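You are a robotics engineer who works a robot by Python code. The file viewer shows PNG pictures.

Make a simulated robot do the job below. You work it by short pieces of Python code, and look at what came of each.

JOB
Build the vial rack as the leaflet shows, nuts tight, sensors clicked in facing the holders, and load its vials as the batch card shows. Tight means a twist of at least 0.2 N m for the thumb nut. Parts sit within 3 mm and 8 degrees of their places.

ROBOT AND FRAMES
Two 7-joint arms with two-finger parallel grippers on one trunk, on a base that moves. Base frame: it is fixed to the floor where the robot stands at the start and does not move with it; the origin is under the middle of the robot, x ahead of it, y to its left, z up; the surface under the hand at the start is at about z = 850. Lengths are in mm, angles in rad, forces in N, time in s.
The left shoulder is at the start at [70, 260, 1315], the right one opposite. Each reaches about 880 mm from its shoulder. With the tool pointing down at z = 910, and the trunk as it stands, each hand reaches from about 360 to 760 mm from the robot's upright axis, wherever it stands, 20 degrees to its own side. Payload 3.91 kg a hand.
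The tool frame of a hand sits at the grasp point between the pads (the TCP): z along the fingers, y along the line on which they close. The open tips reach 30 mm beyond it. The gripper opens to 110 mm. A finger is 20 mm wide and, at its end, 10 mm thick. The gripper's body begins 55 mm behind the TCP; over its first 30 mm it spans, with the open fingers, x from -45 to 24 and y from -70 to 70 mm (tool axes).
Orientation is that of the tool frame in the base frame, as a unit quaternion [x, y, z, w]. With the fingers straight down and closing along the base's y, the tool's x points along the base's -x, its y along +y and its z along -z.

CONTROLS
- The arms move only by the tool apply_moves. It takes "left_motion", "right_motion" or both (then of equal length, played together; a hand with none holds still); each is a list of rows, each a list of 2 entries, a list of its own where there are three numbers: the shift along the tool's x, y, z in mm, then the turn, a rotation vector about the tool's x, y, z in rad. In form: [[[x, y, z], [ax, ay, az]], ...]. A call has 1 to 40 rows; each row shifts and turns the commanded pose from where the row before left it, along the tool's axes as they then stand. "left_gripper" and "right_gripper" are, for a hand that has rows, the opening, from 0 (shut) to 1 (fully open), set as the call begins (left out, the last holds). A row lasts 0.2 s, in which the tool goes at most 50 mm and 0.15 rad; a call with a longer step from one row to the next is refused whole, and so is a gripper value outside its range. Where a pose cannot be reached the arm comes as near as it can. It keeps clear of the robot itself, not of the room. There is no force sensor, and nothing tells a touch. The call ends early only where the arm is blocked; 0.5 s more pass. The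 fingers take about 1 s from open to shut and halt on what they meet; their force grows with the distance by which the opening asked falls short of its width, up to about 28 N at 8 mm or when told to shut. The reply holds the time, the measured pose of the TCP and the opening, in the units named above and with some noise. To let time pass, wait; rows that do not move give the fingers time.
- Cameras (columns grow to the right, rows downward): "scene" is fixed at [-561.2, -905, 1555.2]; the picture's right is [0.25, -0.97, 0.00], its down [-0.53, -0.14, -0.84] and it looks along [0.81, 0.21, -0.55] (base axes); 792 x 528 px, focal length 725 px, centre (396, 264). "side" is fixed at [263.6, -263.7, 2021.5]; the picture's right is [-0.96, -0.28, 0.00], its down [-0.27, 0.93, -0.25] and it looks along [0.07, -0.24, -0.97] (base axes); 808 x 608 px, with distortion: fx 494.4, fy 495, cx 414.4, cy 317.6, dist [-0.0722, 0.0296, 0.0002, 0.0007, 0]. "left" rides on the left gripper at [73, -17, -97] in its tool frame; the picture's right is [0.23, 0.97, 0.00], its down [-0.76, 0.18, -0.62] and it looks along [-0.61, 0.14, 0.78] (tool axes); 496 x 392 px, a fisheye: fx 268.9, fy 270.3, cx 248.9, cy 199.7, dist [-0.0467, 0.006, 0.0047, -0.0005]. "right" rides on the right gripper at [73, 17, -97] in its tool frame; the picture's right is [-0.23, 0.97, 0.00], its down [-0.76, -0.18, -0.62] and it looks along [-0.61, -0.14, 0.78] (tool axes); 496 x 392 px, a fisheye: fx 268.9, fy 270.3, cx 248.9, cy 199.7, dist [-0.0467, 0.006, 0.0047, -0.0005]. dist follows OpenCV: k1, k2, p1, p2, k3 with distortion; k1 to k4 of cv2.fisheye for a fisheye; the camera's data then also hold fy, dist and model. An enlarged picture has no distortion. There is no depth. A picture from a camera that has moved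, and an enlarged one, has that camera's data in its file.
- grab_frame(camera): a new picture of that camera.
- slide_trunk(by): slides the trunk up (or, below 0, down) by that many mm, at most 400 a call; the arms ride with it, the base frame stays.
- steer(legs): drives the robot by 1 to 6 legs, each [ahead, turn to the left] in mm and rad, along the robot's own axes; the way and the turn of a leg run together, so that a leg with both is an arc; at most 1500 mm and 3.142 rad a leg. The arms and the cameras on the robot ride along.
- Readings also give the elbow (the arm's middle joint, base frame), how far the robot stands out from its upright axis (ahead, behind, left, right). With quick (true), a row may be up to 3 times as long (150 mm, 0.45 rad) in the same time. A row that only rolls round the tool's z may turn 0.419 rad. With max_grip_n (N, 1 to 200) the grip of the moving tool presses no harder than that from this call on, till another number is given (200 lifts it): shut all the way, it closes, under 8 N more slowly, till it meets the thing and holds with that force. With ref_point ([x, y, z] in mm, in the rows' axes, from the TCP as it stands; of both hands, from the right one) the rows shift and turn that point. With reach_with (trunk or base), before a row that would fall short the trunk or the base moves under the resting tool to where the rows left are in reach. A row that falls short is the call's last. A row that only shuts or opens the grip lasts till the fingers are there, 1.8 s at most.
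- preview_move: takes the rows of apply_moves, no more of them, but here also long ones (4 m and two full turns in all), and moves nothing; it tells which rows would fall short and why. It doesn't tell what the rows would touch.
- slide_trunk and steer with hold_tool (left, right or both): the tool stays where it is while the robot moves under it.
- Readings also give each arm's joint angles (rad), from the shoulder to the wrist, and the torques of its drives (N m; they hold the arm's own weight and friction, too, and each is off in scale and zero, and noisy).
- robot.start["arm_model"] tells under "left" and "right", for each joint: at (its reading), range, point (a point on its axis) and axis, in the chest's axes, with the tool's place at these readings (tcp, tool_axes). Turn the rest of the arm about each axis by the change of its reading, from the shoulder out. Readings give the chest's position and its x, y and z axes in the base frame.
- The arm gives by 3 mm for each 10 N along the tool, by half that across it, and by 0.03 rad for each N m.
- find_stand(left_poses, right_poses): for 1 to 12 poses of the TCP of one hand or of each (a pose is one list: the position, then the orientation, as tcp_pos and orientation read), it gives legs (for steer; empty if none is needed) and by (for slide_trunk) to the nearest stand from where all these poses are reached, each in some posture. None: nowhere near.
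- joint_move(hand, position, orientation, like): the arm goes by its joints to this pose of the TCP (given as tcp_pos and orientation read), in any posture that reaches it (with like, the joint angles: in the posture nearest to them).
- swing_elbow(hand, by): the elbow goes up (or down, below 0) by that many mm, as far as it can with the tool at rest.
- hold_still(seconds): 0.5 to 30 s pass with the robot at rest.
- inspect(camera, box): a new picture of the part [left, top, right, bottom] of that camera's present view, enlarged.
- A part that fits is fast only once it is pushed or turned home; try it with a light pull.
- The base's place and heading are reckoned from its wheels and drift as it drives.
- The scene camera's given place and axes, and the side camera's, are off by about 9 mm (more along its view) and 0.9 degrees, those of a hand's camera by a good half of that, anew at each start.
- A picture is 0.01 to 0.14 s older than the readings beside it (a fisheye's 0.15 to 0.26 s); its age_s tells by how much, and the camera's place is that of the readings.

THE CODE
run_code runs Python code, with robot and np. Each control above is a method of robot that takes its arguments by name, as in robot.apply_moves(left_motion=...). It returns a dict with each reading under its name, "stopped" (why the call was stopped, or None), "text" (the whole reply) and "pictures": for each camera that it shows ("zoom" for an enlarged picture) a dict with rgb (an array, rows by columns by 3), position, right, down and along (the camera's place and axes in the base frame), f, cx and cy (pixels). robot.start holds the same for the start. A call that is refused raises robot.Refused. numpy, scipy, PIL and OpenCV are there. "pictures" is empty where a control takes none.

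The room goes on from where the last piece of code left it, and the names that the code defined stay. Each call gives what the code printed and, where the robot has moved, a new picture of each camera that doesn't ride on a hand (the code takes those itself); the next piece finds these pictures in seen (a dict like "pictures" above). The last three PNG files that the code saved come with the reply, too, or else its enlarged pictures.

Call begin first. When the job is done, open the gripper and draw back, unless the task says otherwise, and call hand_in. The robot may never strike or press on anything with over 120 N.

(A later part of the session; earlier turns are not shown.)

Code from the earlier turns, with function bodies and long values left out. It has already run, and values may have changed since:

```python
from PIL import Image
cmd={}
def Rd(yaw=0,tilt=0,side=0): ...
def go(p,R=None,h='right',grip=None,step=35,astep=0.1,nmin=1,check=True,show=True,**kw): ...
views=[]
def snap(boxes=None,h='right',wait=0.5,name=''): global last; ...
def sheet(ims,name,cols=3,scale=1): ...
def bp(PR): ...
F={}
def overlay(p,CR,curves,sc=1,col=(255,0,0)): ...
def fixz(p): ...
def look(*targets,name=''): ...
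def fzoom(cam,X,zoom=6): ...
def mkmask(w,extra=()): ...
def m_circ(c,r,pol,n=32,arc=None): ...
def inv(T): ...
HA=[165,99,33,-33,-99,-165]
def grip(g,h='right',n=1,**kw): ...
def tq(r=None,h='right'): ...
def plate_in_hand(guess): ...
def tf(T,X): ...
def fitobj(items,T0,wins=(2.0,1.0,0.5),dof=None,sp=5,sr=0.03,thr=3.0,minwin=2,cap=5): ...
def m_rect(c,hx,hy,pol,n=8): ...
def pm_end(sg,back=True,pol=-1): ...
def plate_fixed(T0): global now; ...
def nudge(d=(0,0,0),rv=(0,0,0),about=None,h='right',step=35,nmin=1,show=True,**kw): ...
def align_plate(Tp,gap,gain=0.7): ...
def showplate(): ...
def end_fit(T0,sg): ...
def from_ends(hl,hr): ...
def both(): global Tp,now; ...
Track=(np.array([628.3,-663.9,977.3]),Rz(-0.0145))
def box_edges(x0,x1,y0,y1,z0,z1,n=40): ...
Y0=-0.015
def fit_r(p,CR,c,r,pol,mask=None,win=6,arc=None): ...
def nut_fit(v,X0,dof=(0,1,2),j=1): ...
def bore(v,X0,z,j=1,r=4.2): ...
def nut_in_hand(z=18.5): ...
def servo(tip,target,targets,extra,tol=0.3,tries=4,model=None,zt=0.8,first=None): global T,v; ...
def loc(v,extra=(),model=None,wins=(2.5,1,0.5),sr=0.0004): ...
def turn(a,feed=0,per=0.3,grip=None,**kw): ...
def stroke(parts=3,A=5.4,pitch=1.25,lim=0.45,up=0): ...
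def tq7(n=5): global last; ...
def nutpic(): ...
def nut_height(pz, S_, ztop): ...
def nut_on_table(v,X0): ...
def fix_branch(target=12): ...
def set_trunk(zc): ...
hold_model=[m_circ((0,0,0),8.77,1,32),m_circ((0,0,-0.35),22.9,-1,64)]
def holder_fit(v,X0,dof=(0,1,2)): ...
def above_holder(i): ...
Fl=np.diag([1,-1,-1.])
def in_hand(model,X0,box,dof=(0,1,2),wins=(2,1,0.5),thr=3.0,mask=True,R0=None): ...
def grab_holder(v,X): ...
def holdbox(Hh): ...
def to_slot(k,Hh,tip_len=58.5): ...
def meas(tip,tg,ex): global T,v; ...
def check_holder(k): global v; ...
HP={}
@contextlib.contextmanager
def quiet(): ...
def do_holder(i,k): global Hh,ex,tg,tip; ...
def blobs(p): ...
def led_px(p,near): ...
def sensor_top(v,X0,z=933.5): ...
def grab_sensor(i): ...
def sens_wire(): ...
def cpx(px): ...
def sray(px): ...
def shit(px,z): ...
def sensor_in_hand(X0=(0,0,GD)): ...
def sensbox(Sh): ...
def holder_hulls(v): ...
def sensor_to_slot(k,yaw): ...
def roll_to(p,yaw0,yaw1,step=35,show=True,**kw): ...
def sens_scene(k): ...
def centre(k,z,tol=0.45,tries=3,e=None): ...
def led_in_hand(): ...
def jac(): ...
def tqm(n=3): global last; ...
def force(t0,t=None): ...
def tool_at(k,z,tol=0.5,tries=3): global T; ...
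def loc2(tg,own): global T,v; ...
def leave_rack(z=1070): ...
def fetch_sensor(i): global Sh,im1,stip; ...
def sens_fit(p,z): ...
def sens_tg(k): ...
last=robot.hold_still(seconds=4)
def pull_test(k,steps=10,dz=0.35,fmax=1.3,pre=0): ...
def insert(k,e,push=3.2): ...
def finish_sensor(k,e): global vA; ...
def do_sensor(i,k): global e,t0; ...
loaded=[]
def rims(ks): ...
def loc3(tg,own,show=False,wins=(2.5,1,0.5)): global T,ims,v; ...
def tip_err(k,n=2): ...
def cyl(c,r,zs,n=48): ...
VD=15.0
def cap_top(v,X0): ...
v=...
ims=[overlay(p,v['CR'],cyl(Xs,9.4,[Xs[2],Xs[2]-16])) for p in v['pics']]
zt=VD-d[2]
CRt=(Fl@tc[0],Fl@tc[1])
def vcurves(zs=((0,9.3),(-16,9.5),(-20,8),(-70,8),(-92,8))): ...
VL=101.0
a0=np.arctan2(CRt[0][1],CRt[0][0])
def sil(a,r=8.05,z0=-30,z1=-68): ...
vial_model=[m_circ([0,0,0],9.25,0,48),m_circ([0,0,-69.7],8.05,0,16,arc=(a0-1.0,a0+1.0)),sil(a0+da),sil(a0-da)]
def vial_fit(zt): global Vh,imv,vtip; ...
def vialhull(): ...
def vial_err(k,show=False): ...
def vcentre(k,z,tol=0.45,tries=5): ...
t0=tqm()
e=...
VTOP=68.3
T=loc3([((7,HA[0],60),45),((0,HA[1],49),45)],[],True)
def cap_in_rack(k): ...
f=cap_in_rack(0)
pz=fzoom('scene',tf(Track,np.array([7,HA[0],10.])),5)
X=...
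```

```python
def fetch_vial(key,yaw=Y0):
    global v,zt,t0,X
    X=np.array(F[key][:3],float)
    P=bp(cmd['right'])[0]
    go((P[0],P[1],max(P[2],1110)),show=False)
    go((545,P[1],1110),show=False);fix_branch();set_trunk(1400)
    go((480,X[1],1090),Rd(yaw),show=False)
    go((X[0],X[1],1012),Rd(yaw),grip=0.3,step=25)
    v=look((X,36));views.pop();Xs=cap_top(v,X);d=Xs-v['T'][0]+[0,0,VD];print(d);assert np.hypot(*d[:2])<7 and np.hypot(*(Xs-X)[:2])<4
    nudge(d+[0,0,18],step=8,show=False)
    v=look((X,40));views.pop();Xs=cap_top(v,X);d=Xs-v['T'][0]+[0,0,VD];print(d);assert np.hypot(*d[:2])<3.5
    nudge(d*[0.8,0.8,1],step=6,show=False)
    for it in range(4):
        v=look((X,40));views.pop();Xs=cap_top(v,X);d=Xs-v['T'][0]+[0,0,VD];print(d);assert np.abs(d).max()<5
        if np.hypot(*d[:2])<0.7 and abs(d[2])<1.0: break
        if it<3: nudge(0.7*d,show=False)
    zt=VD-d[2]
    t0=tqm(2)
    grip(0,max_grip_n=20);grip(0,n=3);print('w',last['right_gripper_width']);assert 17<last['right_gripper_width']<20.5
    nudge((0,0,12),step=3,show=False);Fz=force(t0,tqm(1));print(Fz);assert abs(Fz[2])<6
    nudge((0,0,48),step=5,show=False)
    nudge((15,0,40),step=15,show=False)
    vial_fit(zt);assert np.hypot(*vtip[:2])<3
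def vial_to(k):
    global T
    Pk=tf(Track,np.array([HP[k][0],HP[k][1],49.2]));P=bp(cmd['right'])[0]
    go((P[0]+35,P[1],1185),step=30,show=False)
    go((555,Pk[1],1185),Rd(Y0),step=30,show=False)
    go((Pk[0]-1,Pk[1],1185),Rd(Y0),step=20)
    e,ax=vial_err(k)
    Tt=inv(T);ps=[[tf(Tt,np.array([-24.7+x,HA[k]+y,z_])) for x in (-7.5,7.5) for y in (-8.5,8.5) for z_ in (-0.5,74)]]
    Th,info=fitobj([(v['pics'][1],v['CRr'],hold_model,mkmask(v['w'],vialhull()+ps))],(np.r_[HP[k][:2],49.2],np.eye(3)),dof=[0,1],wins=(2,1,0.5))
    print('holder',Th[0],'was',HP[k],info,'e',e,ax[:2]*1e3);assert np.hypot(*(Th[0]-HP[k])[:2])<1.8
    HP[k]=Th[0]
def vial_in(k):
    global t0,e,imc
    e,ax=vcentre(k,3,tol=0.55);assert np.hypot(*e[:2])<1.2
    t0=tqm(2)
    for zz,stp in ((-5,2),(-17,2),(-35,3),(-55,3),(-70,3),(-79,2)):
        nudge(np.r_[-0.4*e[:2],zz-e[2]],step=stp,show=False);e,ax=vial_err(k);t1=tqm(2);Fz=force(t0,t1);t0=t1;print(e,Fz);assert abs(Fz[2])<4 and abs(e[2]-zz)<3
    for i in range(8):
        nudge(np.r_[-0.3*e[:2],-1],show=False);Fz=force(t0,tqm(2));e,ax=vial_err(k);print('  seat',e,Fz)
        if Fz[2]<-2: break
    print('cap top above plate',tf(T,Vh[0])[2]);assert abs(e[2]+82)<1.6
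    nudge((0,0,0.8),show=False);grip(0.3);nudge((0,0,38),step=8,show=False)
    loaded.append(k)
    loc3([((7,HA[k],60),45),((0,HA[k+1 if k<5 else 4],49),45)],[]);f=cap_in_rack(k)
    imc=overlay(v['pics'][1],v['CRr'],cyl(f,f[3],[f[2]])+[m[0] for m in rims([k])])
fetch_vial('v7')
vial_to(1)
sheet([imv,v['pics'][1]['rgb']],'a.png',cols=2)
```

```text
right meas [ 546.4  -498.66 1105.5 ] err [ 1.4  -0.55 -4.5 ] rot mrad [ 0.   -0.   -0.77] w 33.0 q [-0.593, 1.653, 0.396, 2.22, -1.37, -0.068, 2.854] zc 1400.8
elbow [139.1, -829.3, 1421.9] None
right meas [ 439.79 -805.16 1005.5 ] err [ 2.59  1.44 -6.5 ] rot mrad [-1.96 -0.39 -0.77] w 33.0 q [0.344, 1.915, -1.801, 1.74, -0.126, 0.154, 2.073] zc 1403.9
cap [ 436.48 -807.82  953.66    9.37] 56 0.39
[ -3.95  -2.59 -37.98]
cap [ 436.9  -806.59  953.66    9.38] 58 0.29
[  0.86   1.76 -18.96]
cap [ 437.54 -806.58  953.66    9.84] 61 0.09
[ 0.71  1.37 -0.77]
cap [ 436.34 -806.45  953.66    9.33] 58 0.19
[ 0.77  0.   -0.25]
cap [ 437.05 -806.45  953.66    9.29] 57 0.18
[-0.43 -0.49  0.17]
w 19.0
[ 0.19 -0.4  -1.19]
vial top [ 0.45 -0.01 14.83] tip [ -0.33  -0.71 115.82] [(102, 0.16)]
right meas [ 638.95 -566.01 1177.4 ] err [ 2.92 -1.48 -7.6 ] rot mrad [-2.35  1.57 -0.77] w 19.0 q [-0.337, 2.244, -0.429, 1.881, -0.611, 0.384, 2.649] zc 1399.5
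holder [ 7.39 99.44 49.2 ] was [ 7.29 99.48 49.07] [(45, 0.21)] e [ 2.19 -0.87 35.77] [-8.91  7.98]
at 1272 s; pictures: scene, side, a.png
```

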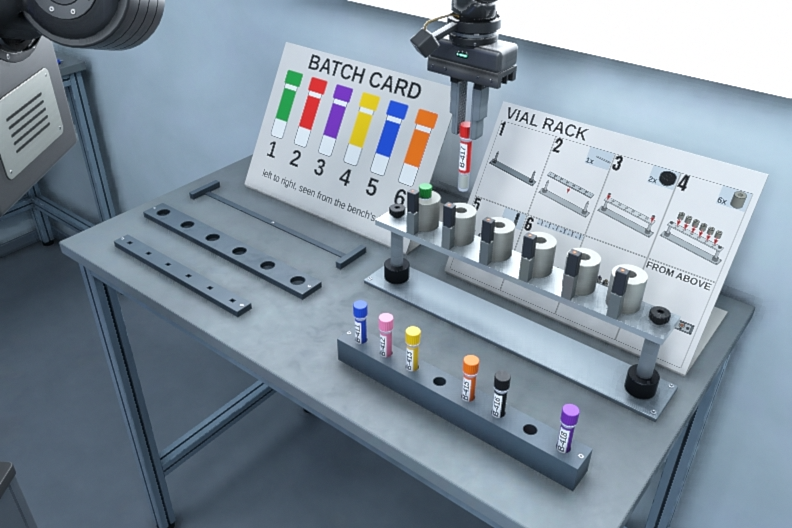

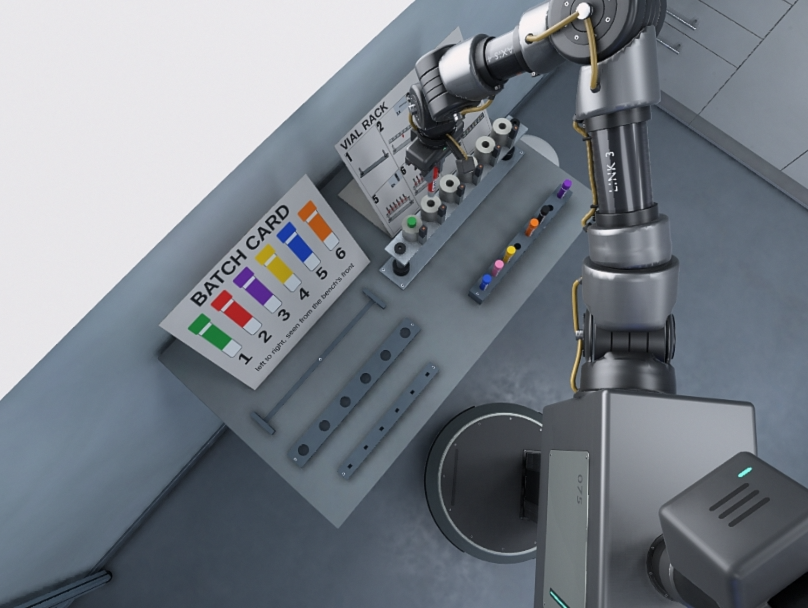

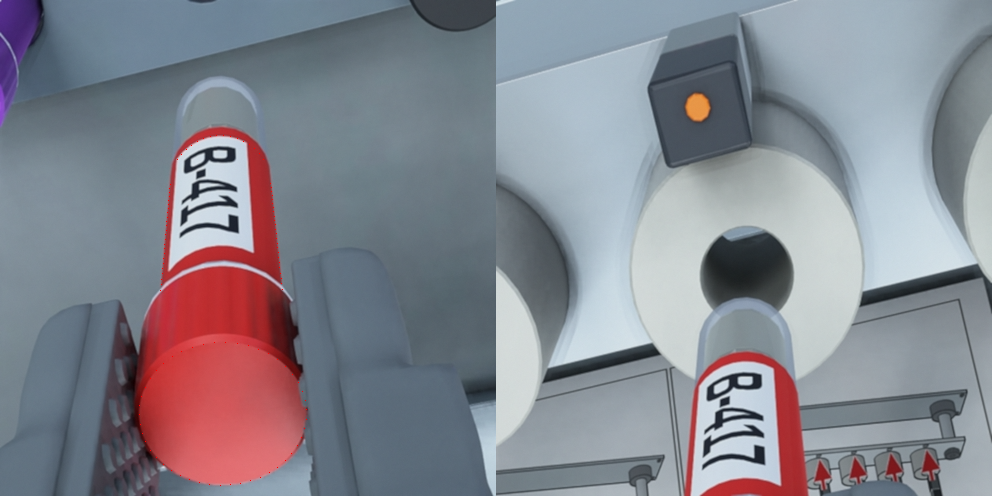

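```python
vm2=[(m[0],m[1],-1) for m in vial_model[1:]]
def chroma(p):
    q={k_:v_ for k_,v_ in p.items() if k_ in ('rgb','f','fy','cx','cy','dist','model','position','right','down','along')}
    q=dict(p);a=np.asarray(p['rgb']).astype(float);c=np.clip((a.max(2)-a.min(2))*1.5,0,255)
    q['rgb']=np.repeat(c[:,:,None],3,2).astype(np.uint8)
    for k_ in list(q):
        if k_ not in vv0keys: del q[k_]
    return q
vv=snap([[215,80,300,190]]);fixz(vv['pics'][1]);views.pop();vv0keys=set(vv['pics'][1].keys());print(vv0keys)
def vial_fit(zt):
    global Vh,vtip,imv
    vv=snap([[215,80,300,190]]);fixz(vv['pics'][1]);views.pop();p=vv['pics'][1];q=chroma(p)
    T_,info=fitobj([(p,CRt,vial_model[:1],None),(q,CRt,vm2,None)],(np.array([0,0.,-zt]),np.eye(3)),dof=[0,1,3,4],wins=(1.6,0.8,0.4),sr=0.03)
    Vh=(Fl@T_[0],Fl@T_[1]);vtip=tf(Vh,np.array([0,0,-VL]));print('vial top',Vh[0],'tip',vtip,info)
    imv=np.hstack([overlay(x,CRt,[tf(T_,m[0]) for m in vial_model],1.5,col=(0,255,255)) for x in (p,q)])
vial_fit(zt)
Image.fromarray(imv).save('a.png')
```

```text
{'cx', 'along', 'cy', 'position', 'right', 'fixed', 'age_s', 'f', 'rgb', 'down'}
vial top [ 0.49 -0.02 14.83] tip [  1.5   -0.24 115.82] [(47, 0.34), (63, 0.43)]
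at 1273 s; pictures: scene, side, a.png
```

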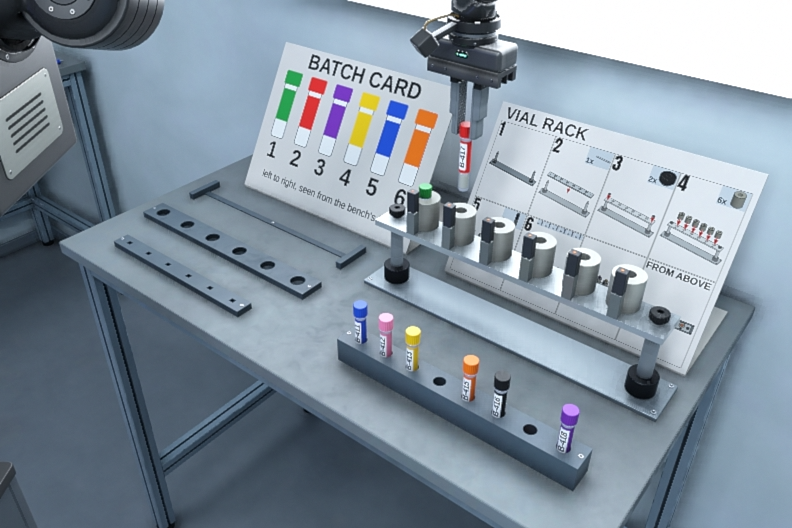

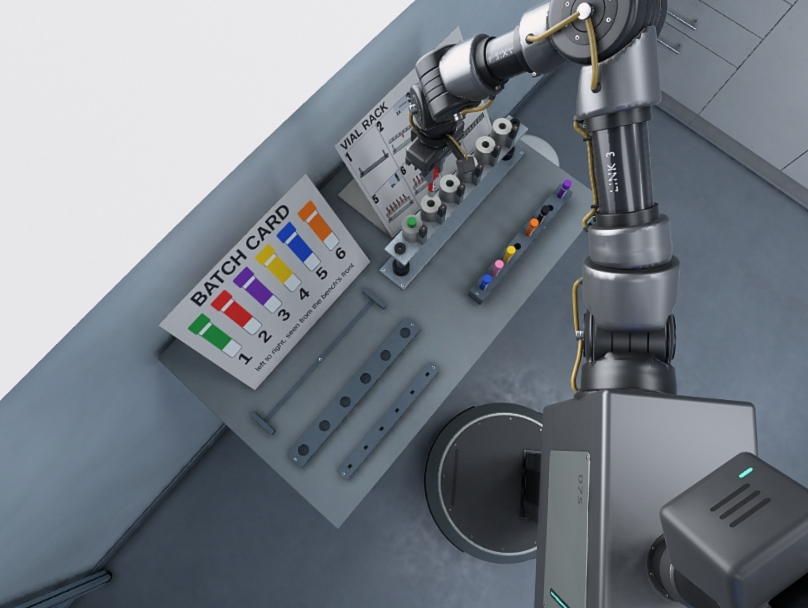

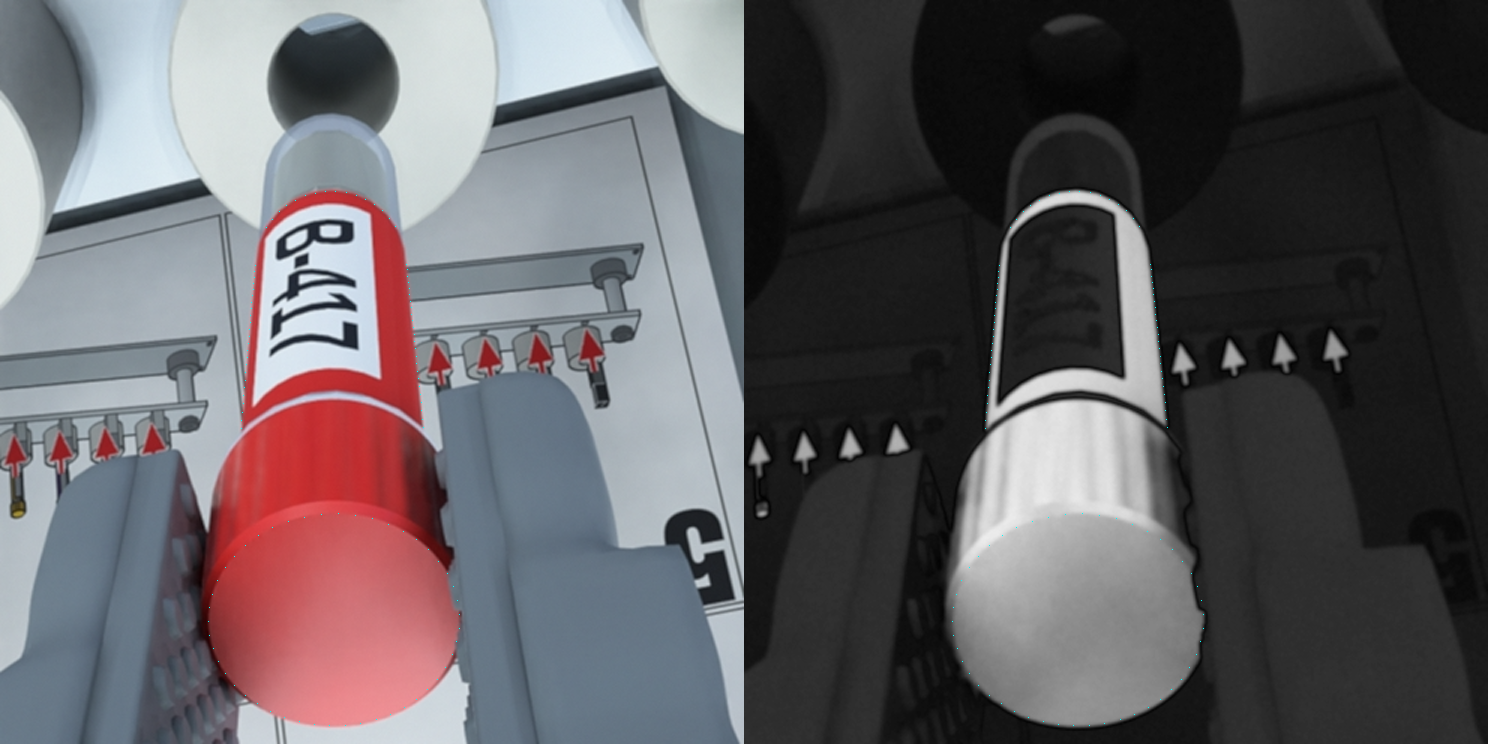

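```python
vial_in(1)
pz=fzoom('scene',tf(Track,np.array([7,HA[1],20.])),5)
sheet([imc,pz['rgb']],'a.png',cols=2)
```

```text
centre [-0.76  0.03  4.88] [9.35 3.97]
  centre [-0.35 -0.05  3.3 ] [8.83 4.1 ]
[ 0.34 -0.04 -5.55] [ 0.39 -0.26  0.99]
[ -0.71  -0.58 -15.7 ] [-0.46  0.23 -0.49]
[ -0.31  -0.7  -36.84] [-0.35  0.2  -0.37]
[ -0.53  -0.41 -55.04] [ 0.16  0.06 -1.12]
[  0.41   0.09 -69.04] [ 0.36  0.19 -0.78]
[ -0.17  -0.54 -79.35] [-0.64 -0.1   0.07]
  seat [  0.05  -0.56 -79.6 ] [ 0.25  0.2  -1.25]
  seat [  0.16  -0.5  -80.82] [ 0.08  0.03 -0.15]
  seat [ -0.11   0.   -82.25] [ 0.15  0.15 -1.18]
  seat [ -0.08   0.04 -82.24] [ 0.31  0.37 -4.06]
cap top above plate 67.9583227424349
cap in rack [ 7.52 99.84 68.3   9.8 ] 64 0.09
at 1306 s; pictures: scene, side, a.png
```

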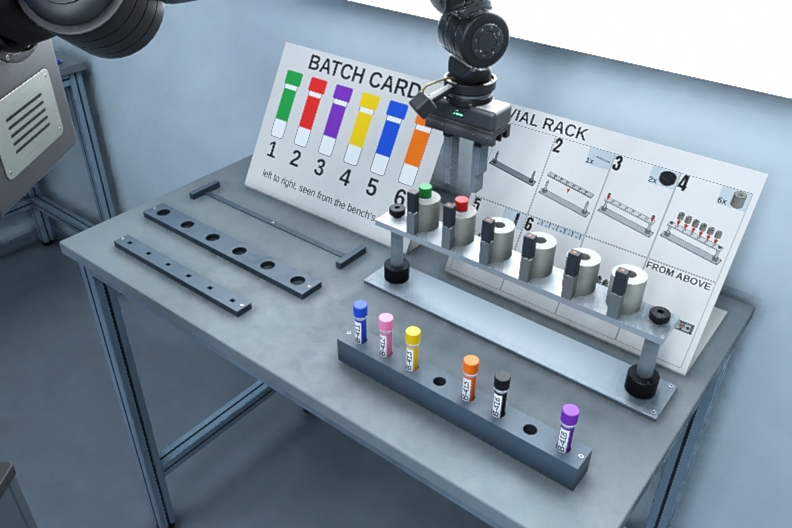

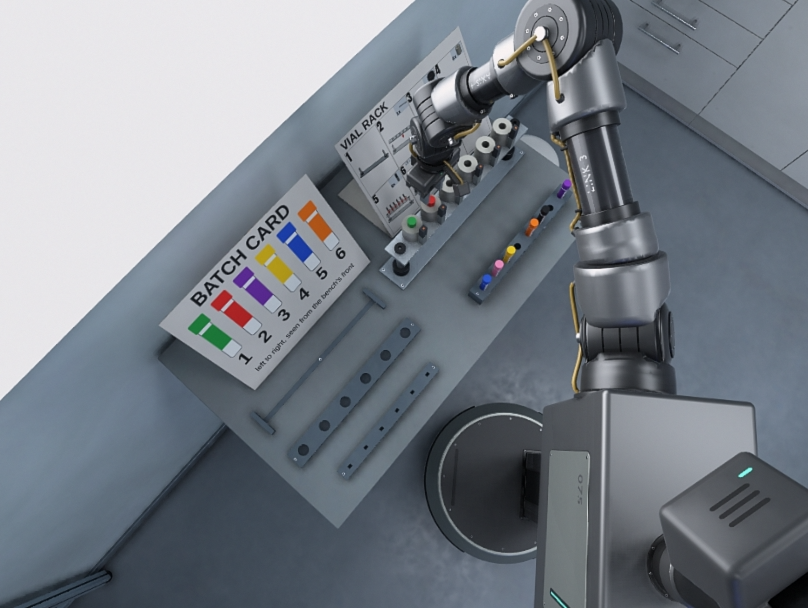

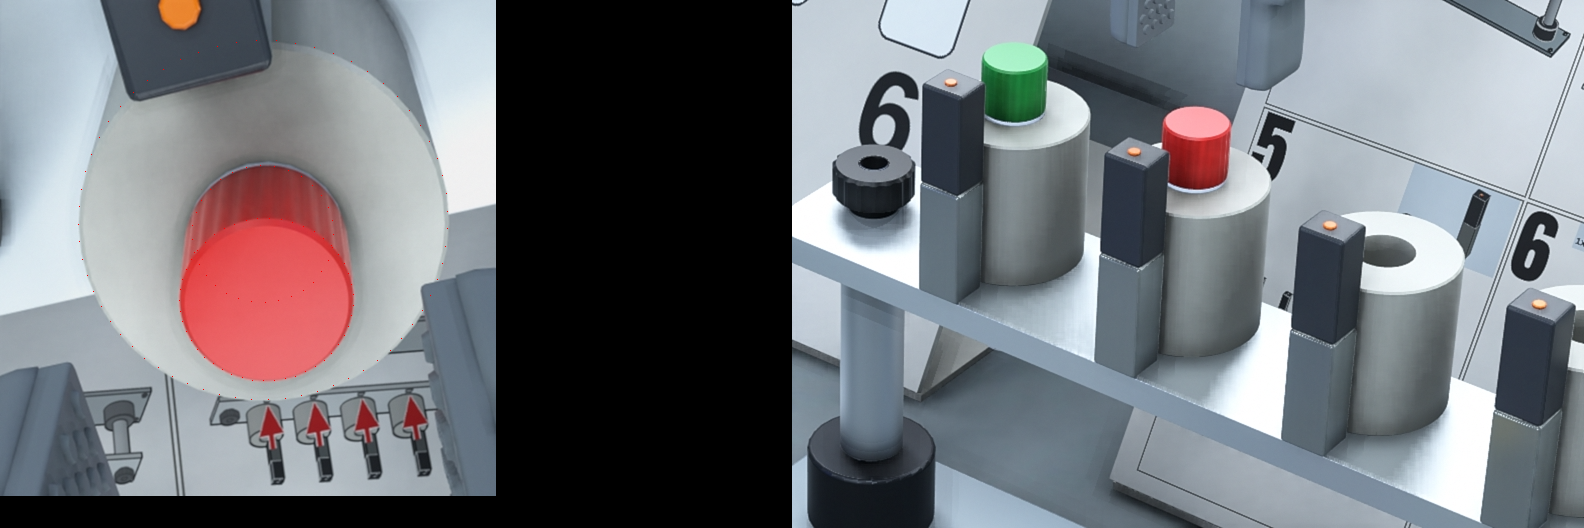

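```python
def cap_top(v,X0):
    f,n,med=fit_r(v['pics'][1],v['CR'],np.r_[X0[:2],953.66],9.4,0,mask=mkmask(v['w']),win=14)
    print('cap',f,n,med);assert 8.9<f[3]<10.1 and n>25
    return f[:3]
fetch_vial('v8')
vial_to(2)
Image.fromarray(imv).save('a.png')
```

```text
right meas [ 544.96 -565.5  1105.6 ] err [-0.04 -2.41 -4.4 ] rot mrad [ 0.39 -1.96 -0.77] w 33.1 q [1.07, 1.709, -1.274, 2.133, -1.367, -0.051, 2.601] zc 1401.8
elbow [72.5, -847.5, 1421.6] None
right meas [ 438.46 -854.85 1005.7 ] err [ 1.96 -2.35 -6.3 ] rot mrad [ 0.39 -1.96 -0.77] w 33.1 q [1.19, 2.039, -2.117, 1.532, -0.684, 0.199, 1.707] zc 1401.8
cap [ 435.79 -853.23  953.66    9.82] 64 0.07
[ -2.98   1.52 -37.91]
cap [ 436.68 -852.92  953.66    9.37] 60 0.35
[  0.77  -0.24 -19.64]
cap [ 434.88 -853.07  953.66    9.23] 58 0.28
[0.25 1.13 1.97]
cap [ 436.27 -852.88  953.66    9.3 ] 59 0.24
[ 0.11 -0.68  0.09]
w 19.1
[-0.14  0.37  0.81]
vial top [-0.02 -0.04 14.91] tip [  0.99  -0.63 115.9 ] [(44, 0.52), (63, 0.42)]
right meas [ 633.57 -633.57 1180.9 ] err [-0.96 -2.79 -4.1 ] rot mrad [ 0.39 -1.96 -0.77] w 19.1 q [0.117, 1.902, -0.436, 1.719, -1.213, 0.281, 2.278] zc 1401.1
holder [ 6.83 33.21 49.2 ] was [ 6.75 33.22 49.13] [(45, 0.37)] e [-0.56 -2.07 39.09] [8.67 5.81]
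at 1334 s; pictures: scene, side, a.png
```

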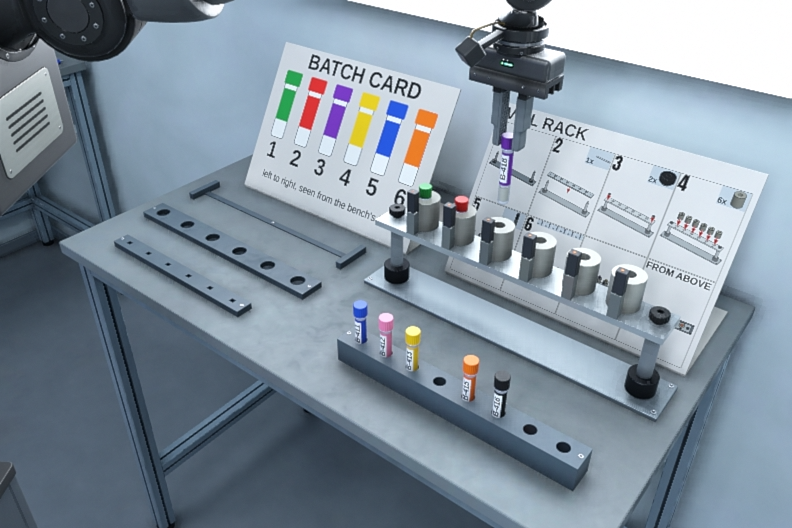

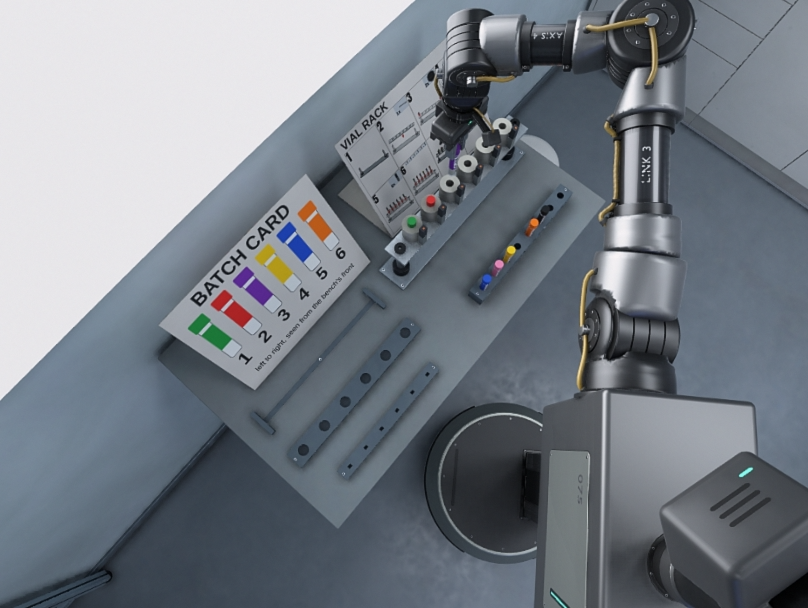

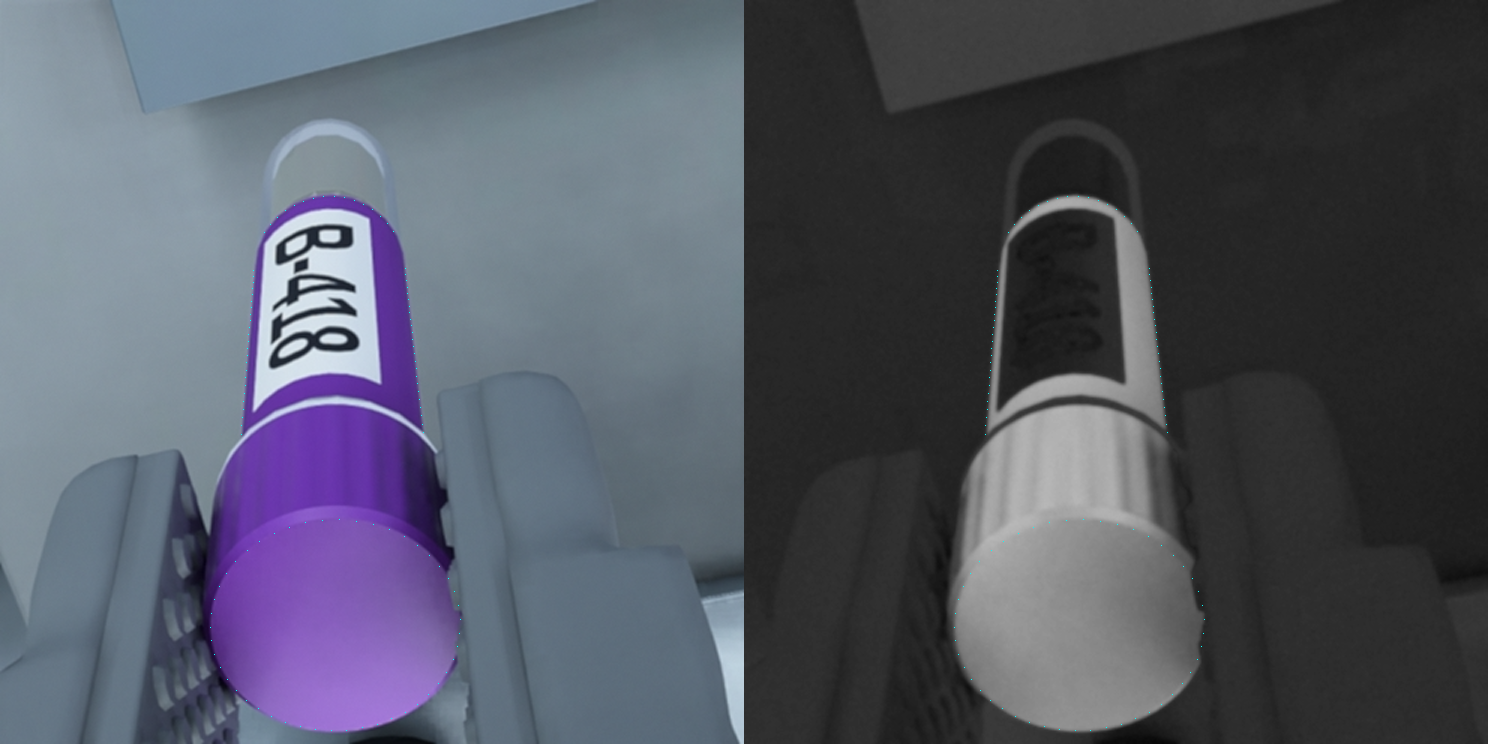

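```python
vial_model[1]=m_circ([0,0,-70.8],8.05,0,16,arc=(a0-1.0,a0+1.0));vm2=[(m[0],m[1],-1) for m in vial_model[1:]]
vial_fit(zt)
vial_in(2)
fetch_vial('v3')
vial_to(3)
sheet([imc,imv[:,:744]],'a.png',cols=2)
```

```text
vial top [ 0.   -0.04 14.91] tip [  0.47  -0.6  115.9 ] [(46, 0.35), (63, 0.29)]
  centre [0.54 1.42 1.79] [2.99 5.2 ]
  centre [-0.11  0.42  3.99] [2.63 5.01]
[-0.24 -0.63 -5.62] [-0.03  0.1   0.12]
[  1.01  -1.29 -16.36] [ 0.02 -0.2   0.42]
[ -0.25  -0.72 -36.4 ] [-0.61  0.63  0.34]
[ -0.15  -0.73 -55.63] [ 0.06 -0.18  0.  ]
[ -0.05   0.83 -69.31] [-0.31  0.64 -0.06]
[ -0.85   0.36 -78.98] [-0.12 -0.2   0.6 ]
  seat [  0.19  -0.53 -80.22] [ 0.22 -0.11 -0.16]
  seat [ -0.29   0.25 -81.37] [ 0.15 -0.13 -0.08]
  seat [ -0.23   0.32 -82.35] [ 0.11 -0.13 -1.44]
  seat [ -0.19   0.29 -82.41] [ 0.26  0.35 -2.73]
cap top above plate 67.7928153722143
cap in rack [ 7.29 33.14 68.3   9.34] 56 0.25
right meas [ 546.39 -632.95 1103.4 ] err [ 1.39 -3.72 -6.6 ] rot mrad [ 0.   -0.   -0.77] w 33.0 q [1.344, 1.826, -1.538, 1.991, -1.377, -0.024, 2.335] zc 1401.9
elbow [30.1, -849.4, 1417.2] None
right meas [ 440.74 -627.88 1004.5 ] err [ 0.69 -4.79 -7.5 ] rot mrad [-1.96 -0.39 -0.77] w 33.0 q [1.21, 1.873, -1.998, 2.176, -0.846, -0.314, 2.332] zc 1406.9
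cap [ 439.19 -622.28  953.66    9.4 ] 56 0.37
[ -2.53   4.01 -37.54]
cap [ 439.77 -622.32  953.66    9.3 ] 59 0.4
[  0.13  -0.87 -17.42]
cap [ 439.01 -623.5   953.66    9.29] 61 0.25
[ 0.63 -1.22 -0.31]
cap [ 438.12 -623.02  953.66    9.24] 60 0.26
[-0.63 -0.22  0.55]
w 19.2
[ 0.53 -0.24  0.3 ]
vial top [ 0.59  0.07 14.45] tip [  0.69  -0.35 115.45] [(43, 0.17), (62, 0.44)]
right meas [ 631.84 -699.99 1179.4 ] err [-2.44 -2.94 -5.6 ] rot mrad [ 2.35 -1.57 -0.77] w 19.2 q [0.291, 1.908, -0.667, 1.566, -1.213, 0.325, 2.066] zc 1401.4
holder [  7.43 -33.13  49.2 ] was [  7.45 -33.04  49.14] [(39, 0.15)] e [-3.1  -1.59 38.05] [0.41 3.38]
at 1391 s; pictures: scene, side, a.png
```

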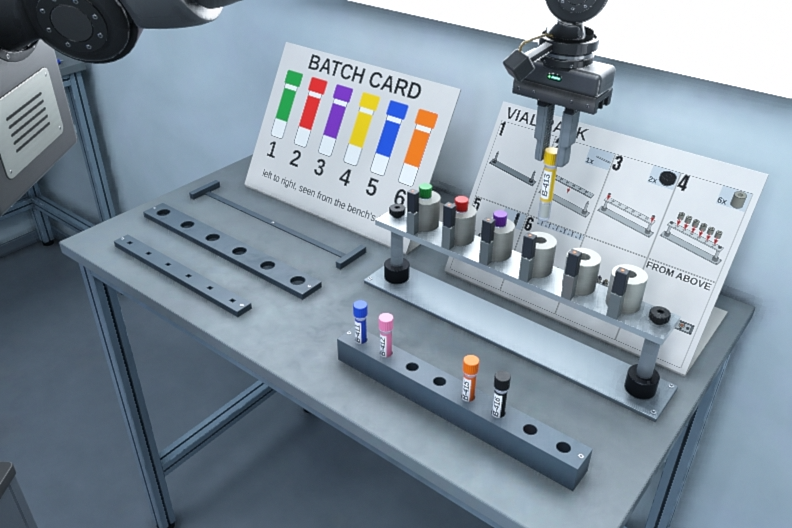

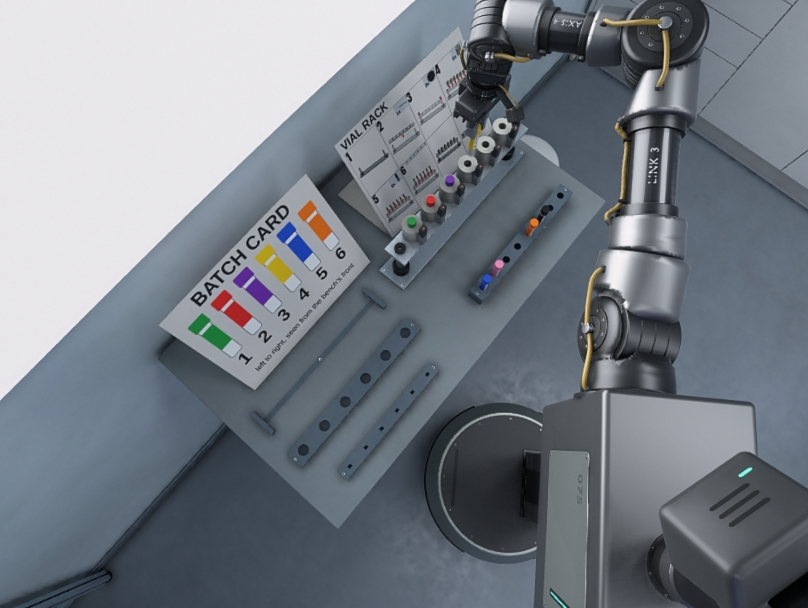

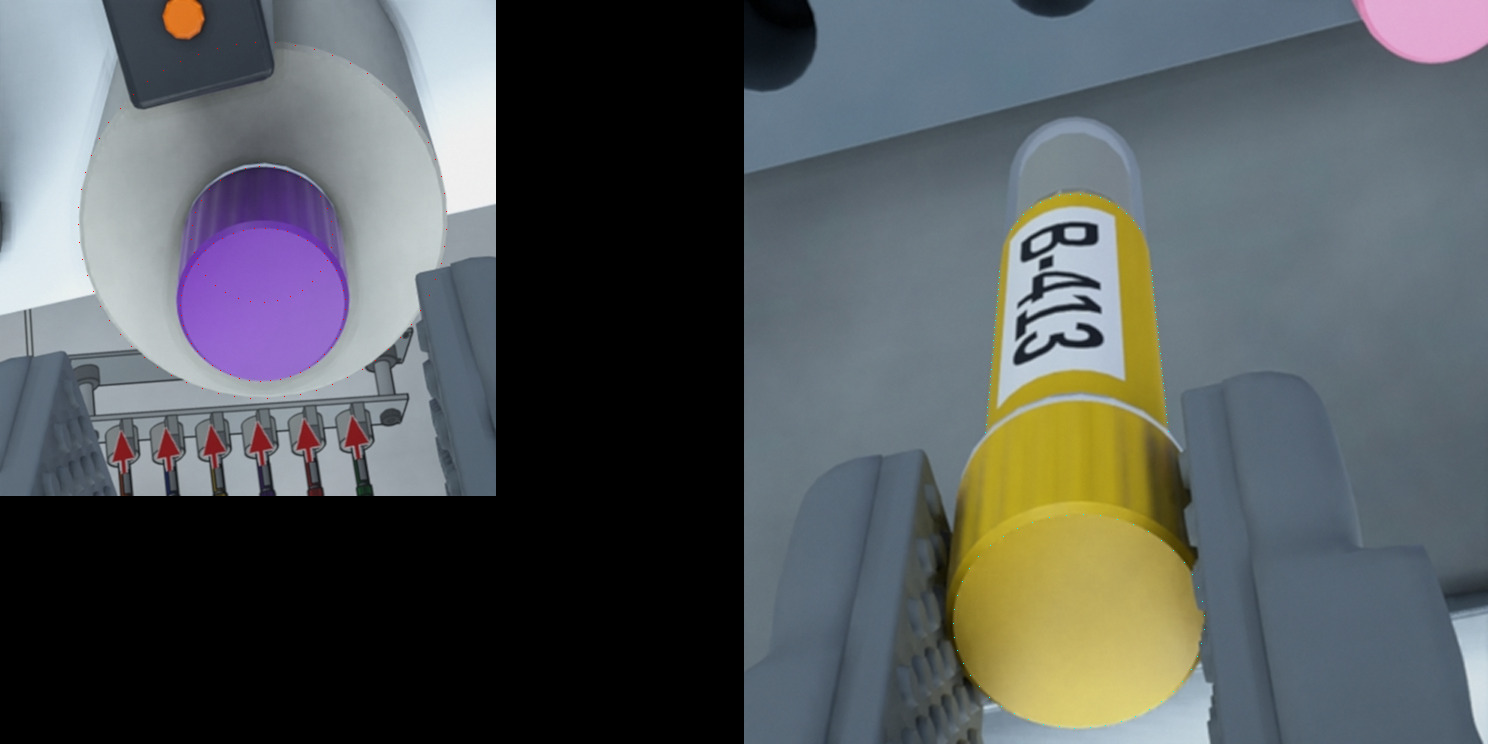

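```python
vial_in(3)
fetch_vial('v1')
vial_to(4)
sheet([imc,imv[:,:744]],'a.png',cols=2)
```

```text
centre [0.63 0.65 2.03] [0.02 3.48]
  centre [-0.16 -0.5   3.14] [-0.96  3.56]
[ 0.51 -0.29 -4.62] [ 0.21 -0.21  0.44]
[  1.61  -0.57 -17.7 ] [ 0.46  0.02 -0.16]
[  0.72  -0.08 -34.93] [ 0.62  0.03 -0.75]
[  0.94   0.17 -54.74] [0.19 0.17 0.68]
[  0.69  -0.88 -70.36] [-1.6  -0.1   0.35]
[  0.71  -0.56 -78.49] [-0.09  0.1  -0.05]
  seat [ -0.17  -0.45 -78.97] [-0.17  0.01 -0.35]
  seat [  0.    -0.52 -80.13] [-0.12 -0.06  0.42]
  seat [ -0.42   0.45 -81.63] [-0.56  0.4  -0.35]
  seat [ -0.49   0.39 -81.67] [-0.2   0.02 -0.97]
  seat [ -0.47   0.41 -81.69] [-0.03  0.4  -2.41]
cap top above plate 68.5087214107953
cap in rack [  7.07 -32.75  68.3    9.38] 55 0.28
right meas [ 544.06 -697.23 1103.1 ] err [-0.94 -2.04 -6.9 ] rot mrad [-1.18 -4.31 -0.77] w 33.1 q [1.442, 1.915, -1.618, 1.843, -1.395, -0.007, 2.098] zc 1399.1
elbow [-8.8, -846.4, 1410.1] None
right meas [ 442.63 -535.04 1004.  ] err [ 1.13 -3.54 -8.  ] rot mrad [-3.14 -4.7  -0.77] w 33.1 q [0.922, 1.628, -1.656, 2.34, -0.976, -0.461, 2.74] zc 1402.3
cap [ 440.89 -531.48  953.66    9.36] 58 0.45
[ -2.     3.13 -34.93]
cap [ 441.33 -530.78  953.66    9.36] 61 0.47
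[  0.59  -0.83 -20.78]
cap [ 440.82 -530.89  953.66    9.21] 64 0.15
[-1.29 -0.27  0.54]
cap [ 440.23 -530.84  953.66    9.23] 64 0.13
[-0.74  0.43 -0.49]
cap [ 440.29 -531.34  953.66    9.27] 64 0.1
[ 0.06 -0.49  0.48]
w 18.9
[-2.5   0.38 -0.23]
vial top [ 0.19  0.01 14.52] tip [  0.51  -0.23 115.52] [(45, 0.25), (64, 0.24)]
right meas [ 632.77 -766.78 1180.7 ] err [-0.26 -3.36 -4.3 ] rot mrad [-3.14 -4.7  -0.77] w 18.9 q [0.321, 1.908, -0.778, 1.349, -1.206, 0.403, 1.843] zc 1396.9
holder [  7.23 -99.82  49.2 ] was [  7.17 -99.43  49.18] [(48, 0.58)] e [-0.55 -2.96 38.96] [-1.38  3.88]
at 1454 s; pictures: scene, side, a.png
```

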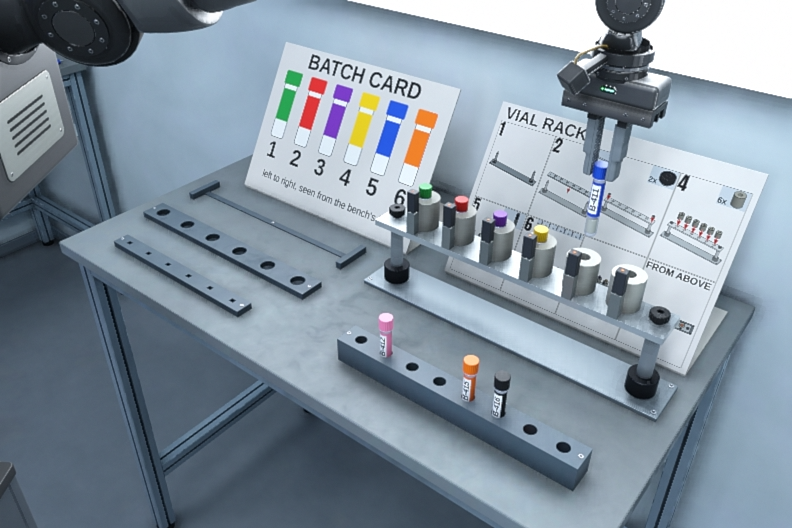

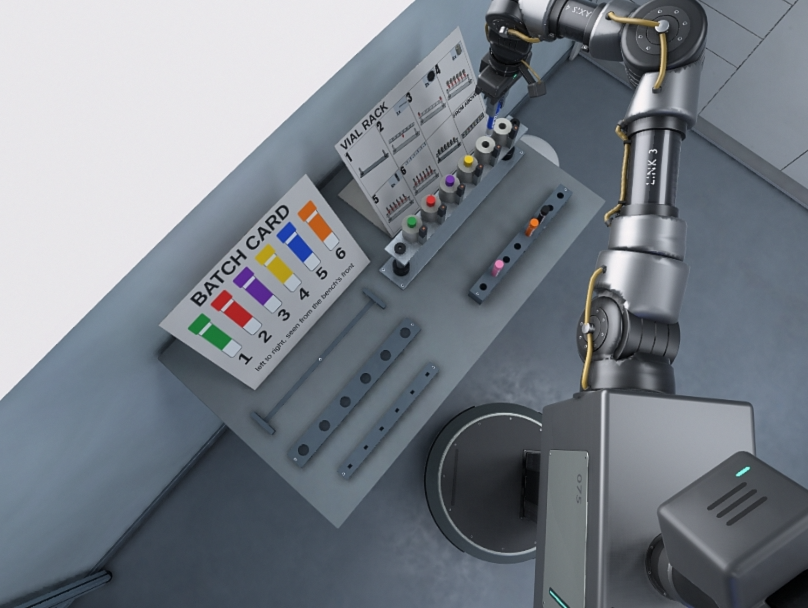

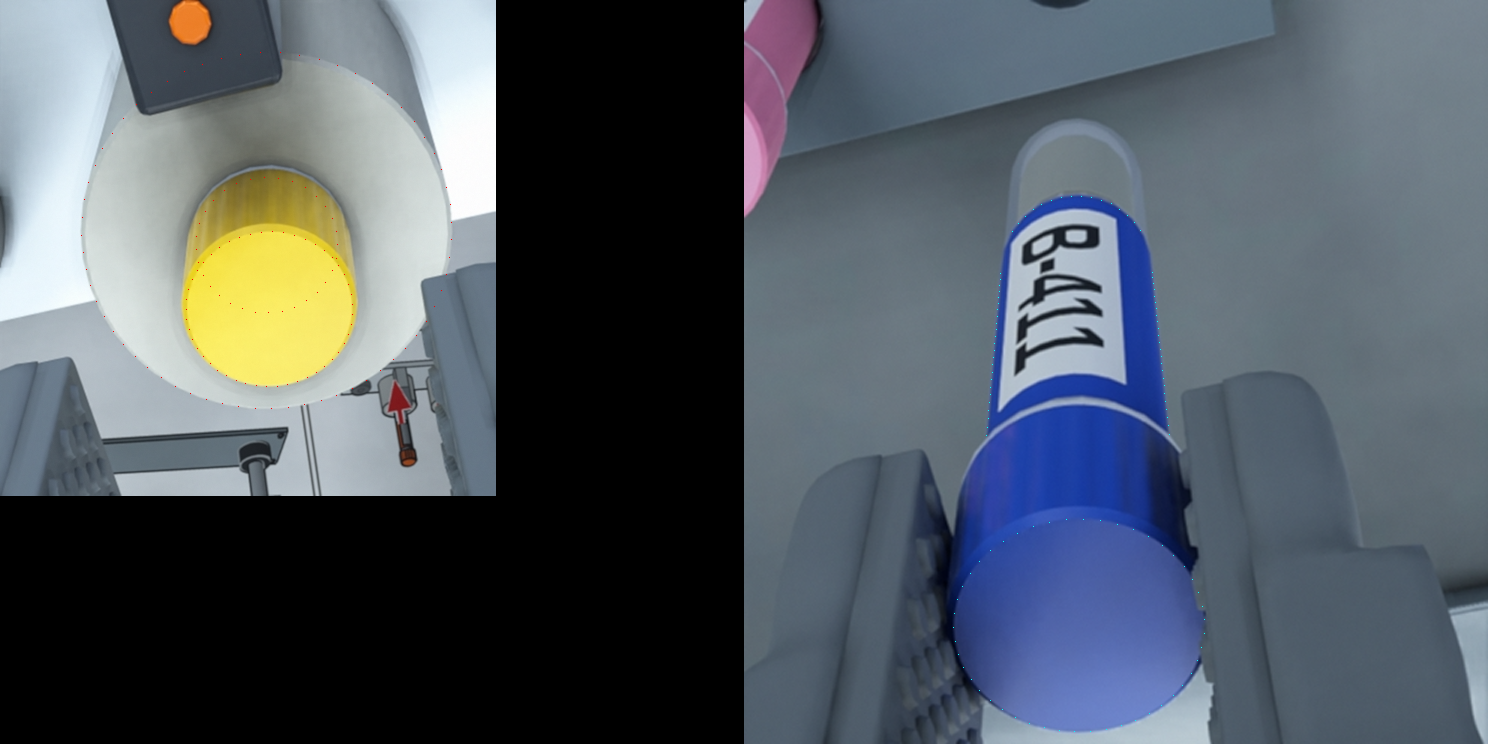

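```python
vial_in(4)
fetch_vial('v5')
vial_to(5)
sheet([imc,imv[:,:744]],'a.png',cols=2)
```

```text
centre [0.75 0.6  3.78] [-0.68  4.5 ]
  centre [ 0.28 -0.18  2.66] [-1.06  5.16]
[ 0.13 -0.33 -4.93] [-0.    0.02 -0.26]
[ -0.35   0.03 -18.64] [-0.03 -0.06  0.32]
[ -0.94  -0.03 -34.66] [-0.08 -0.09  0.03]
[  0.36  -0.39 -54.77] [-0.07  0.18 -0.06]
[  0.15   0.46 -69.65] [-0.04 -0.09 -0.56]
[  0.66  -0.33 -78.79] [ 1.47 -1.42  0.45]
  seat [  0.68  -0.32 -79.85] [-0.91  0.61 -0.38]
  seat [  0.75  -0.28 -81.06] [-1.23  0.85  0.33]
  seat [  0.16  -0.31 -81.68] [-1.6   1.35 -1.  ]
  seat [  0.16  -0.28 -81.66] [-1.65  1.63 -2.83]
cap top above plate 68.53595097946659
cap in rack [  7.13 -99.76  68.3    9.82] 64 0.07
right meas [ 547.73 -764.04 1106.3 ] err [ 2.73 -2.68 -3.7 ] rot mrad [-1.57 -2.35  1.19] w 33.2 q [1.417, 1.946, -1.618, 1.609, -1.375, 0.047, 1.836] zc 1400.0
elbow [-20.4, -845.1, 1418.3] None
right meas [ 439.81 -715.08 1005.5 ] err [ 1.21 -0.34 -6.5 ] rot mrad [-1.57 -2.35  1.19] w 33.2 q [1.297, 2.042, -2.033, 1.984, -0.864, -0.15, 2.028] zc 1398.9
cap [ 437.44 -714.55  953.66    9.79] 62 0.05
[ -2.39   0.48 -37.51]
cap [ 437.45 -714.86  953.66    9.3 ] 60 0.22
[  0.74   0.6  -17.18]
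cap [ 437.71 -714.9   953.66    9.2 ] 60 0.23
[-1.01  0.85 -0.54]
cap [ 438.2  -714.92  953.66    9.31] 61 0.24
[ 0.84 -0.75 -1.61]
cap [ 437.27 -715.22  953.66    9.26] 61 0.22
[-0.32  0.13  0.15]
w 19.1
[ 0.46 -0.54 -0.74]
vial top [ 0.28 -0.01 14.85] tip [  0.81   0.35 115.84] [(43, 0.2), (62, 0.46)]
right meas [ 632.11 -831.65 1181.1 ] err [-0.16 -2.74 -3.9 ] rot mrad [-1.57 -2.35  1.19] w 19.1 q [0.227, 1.861, -0.775, 1.037, -1.237, 0.511, 1.58] zc 1400.3
holder [   7.41 -164.76   49.2 ] was [   7.36 -164.92   49.46] [(43, 0.23)] e [ 0.2  -2.54 39.32] [ 3.8  -1.58]
at 1513 s; pictures: scene, side, a.png
```

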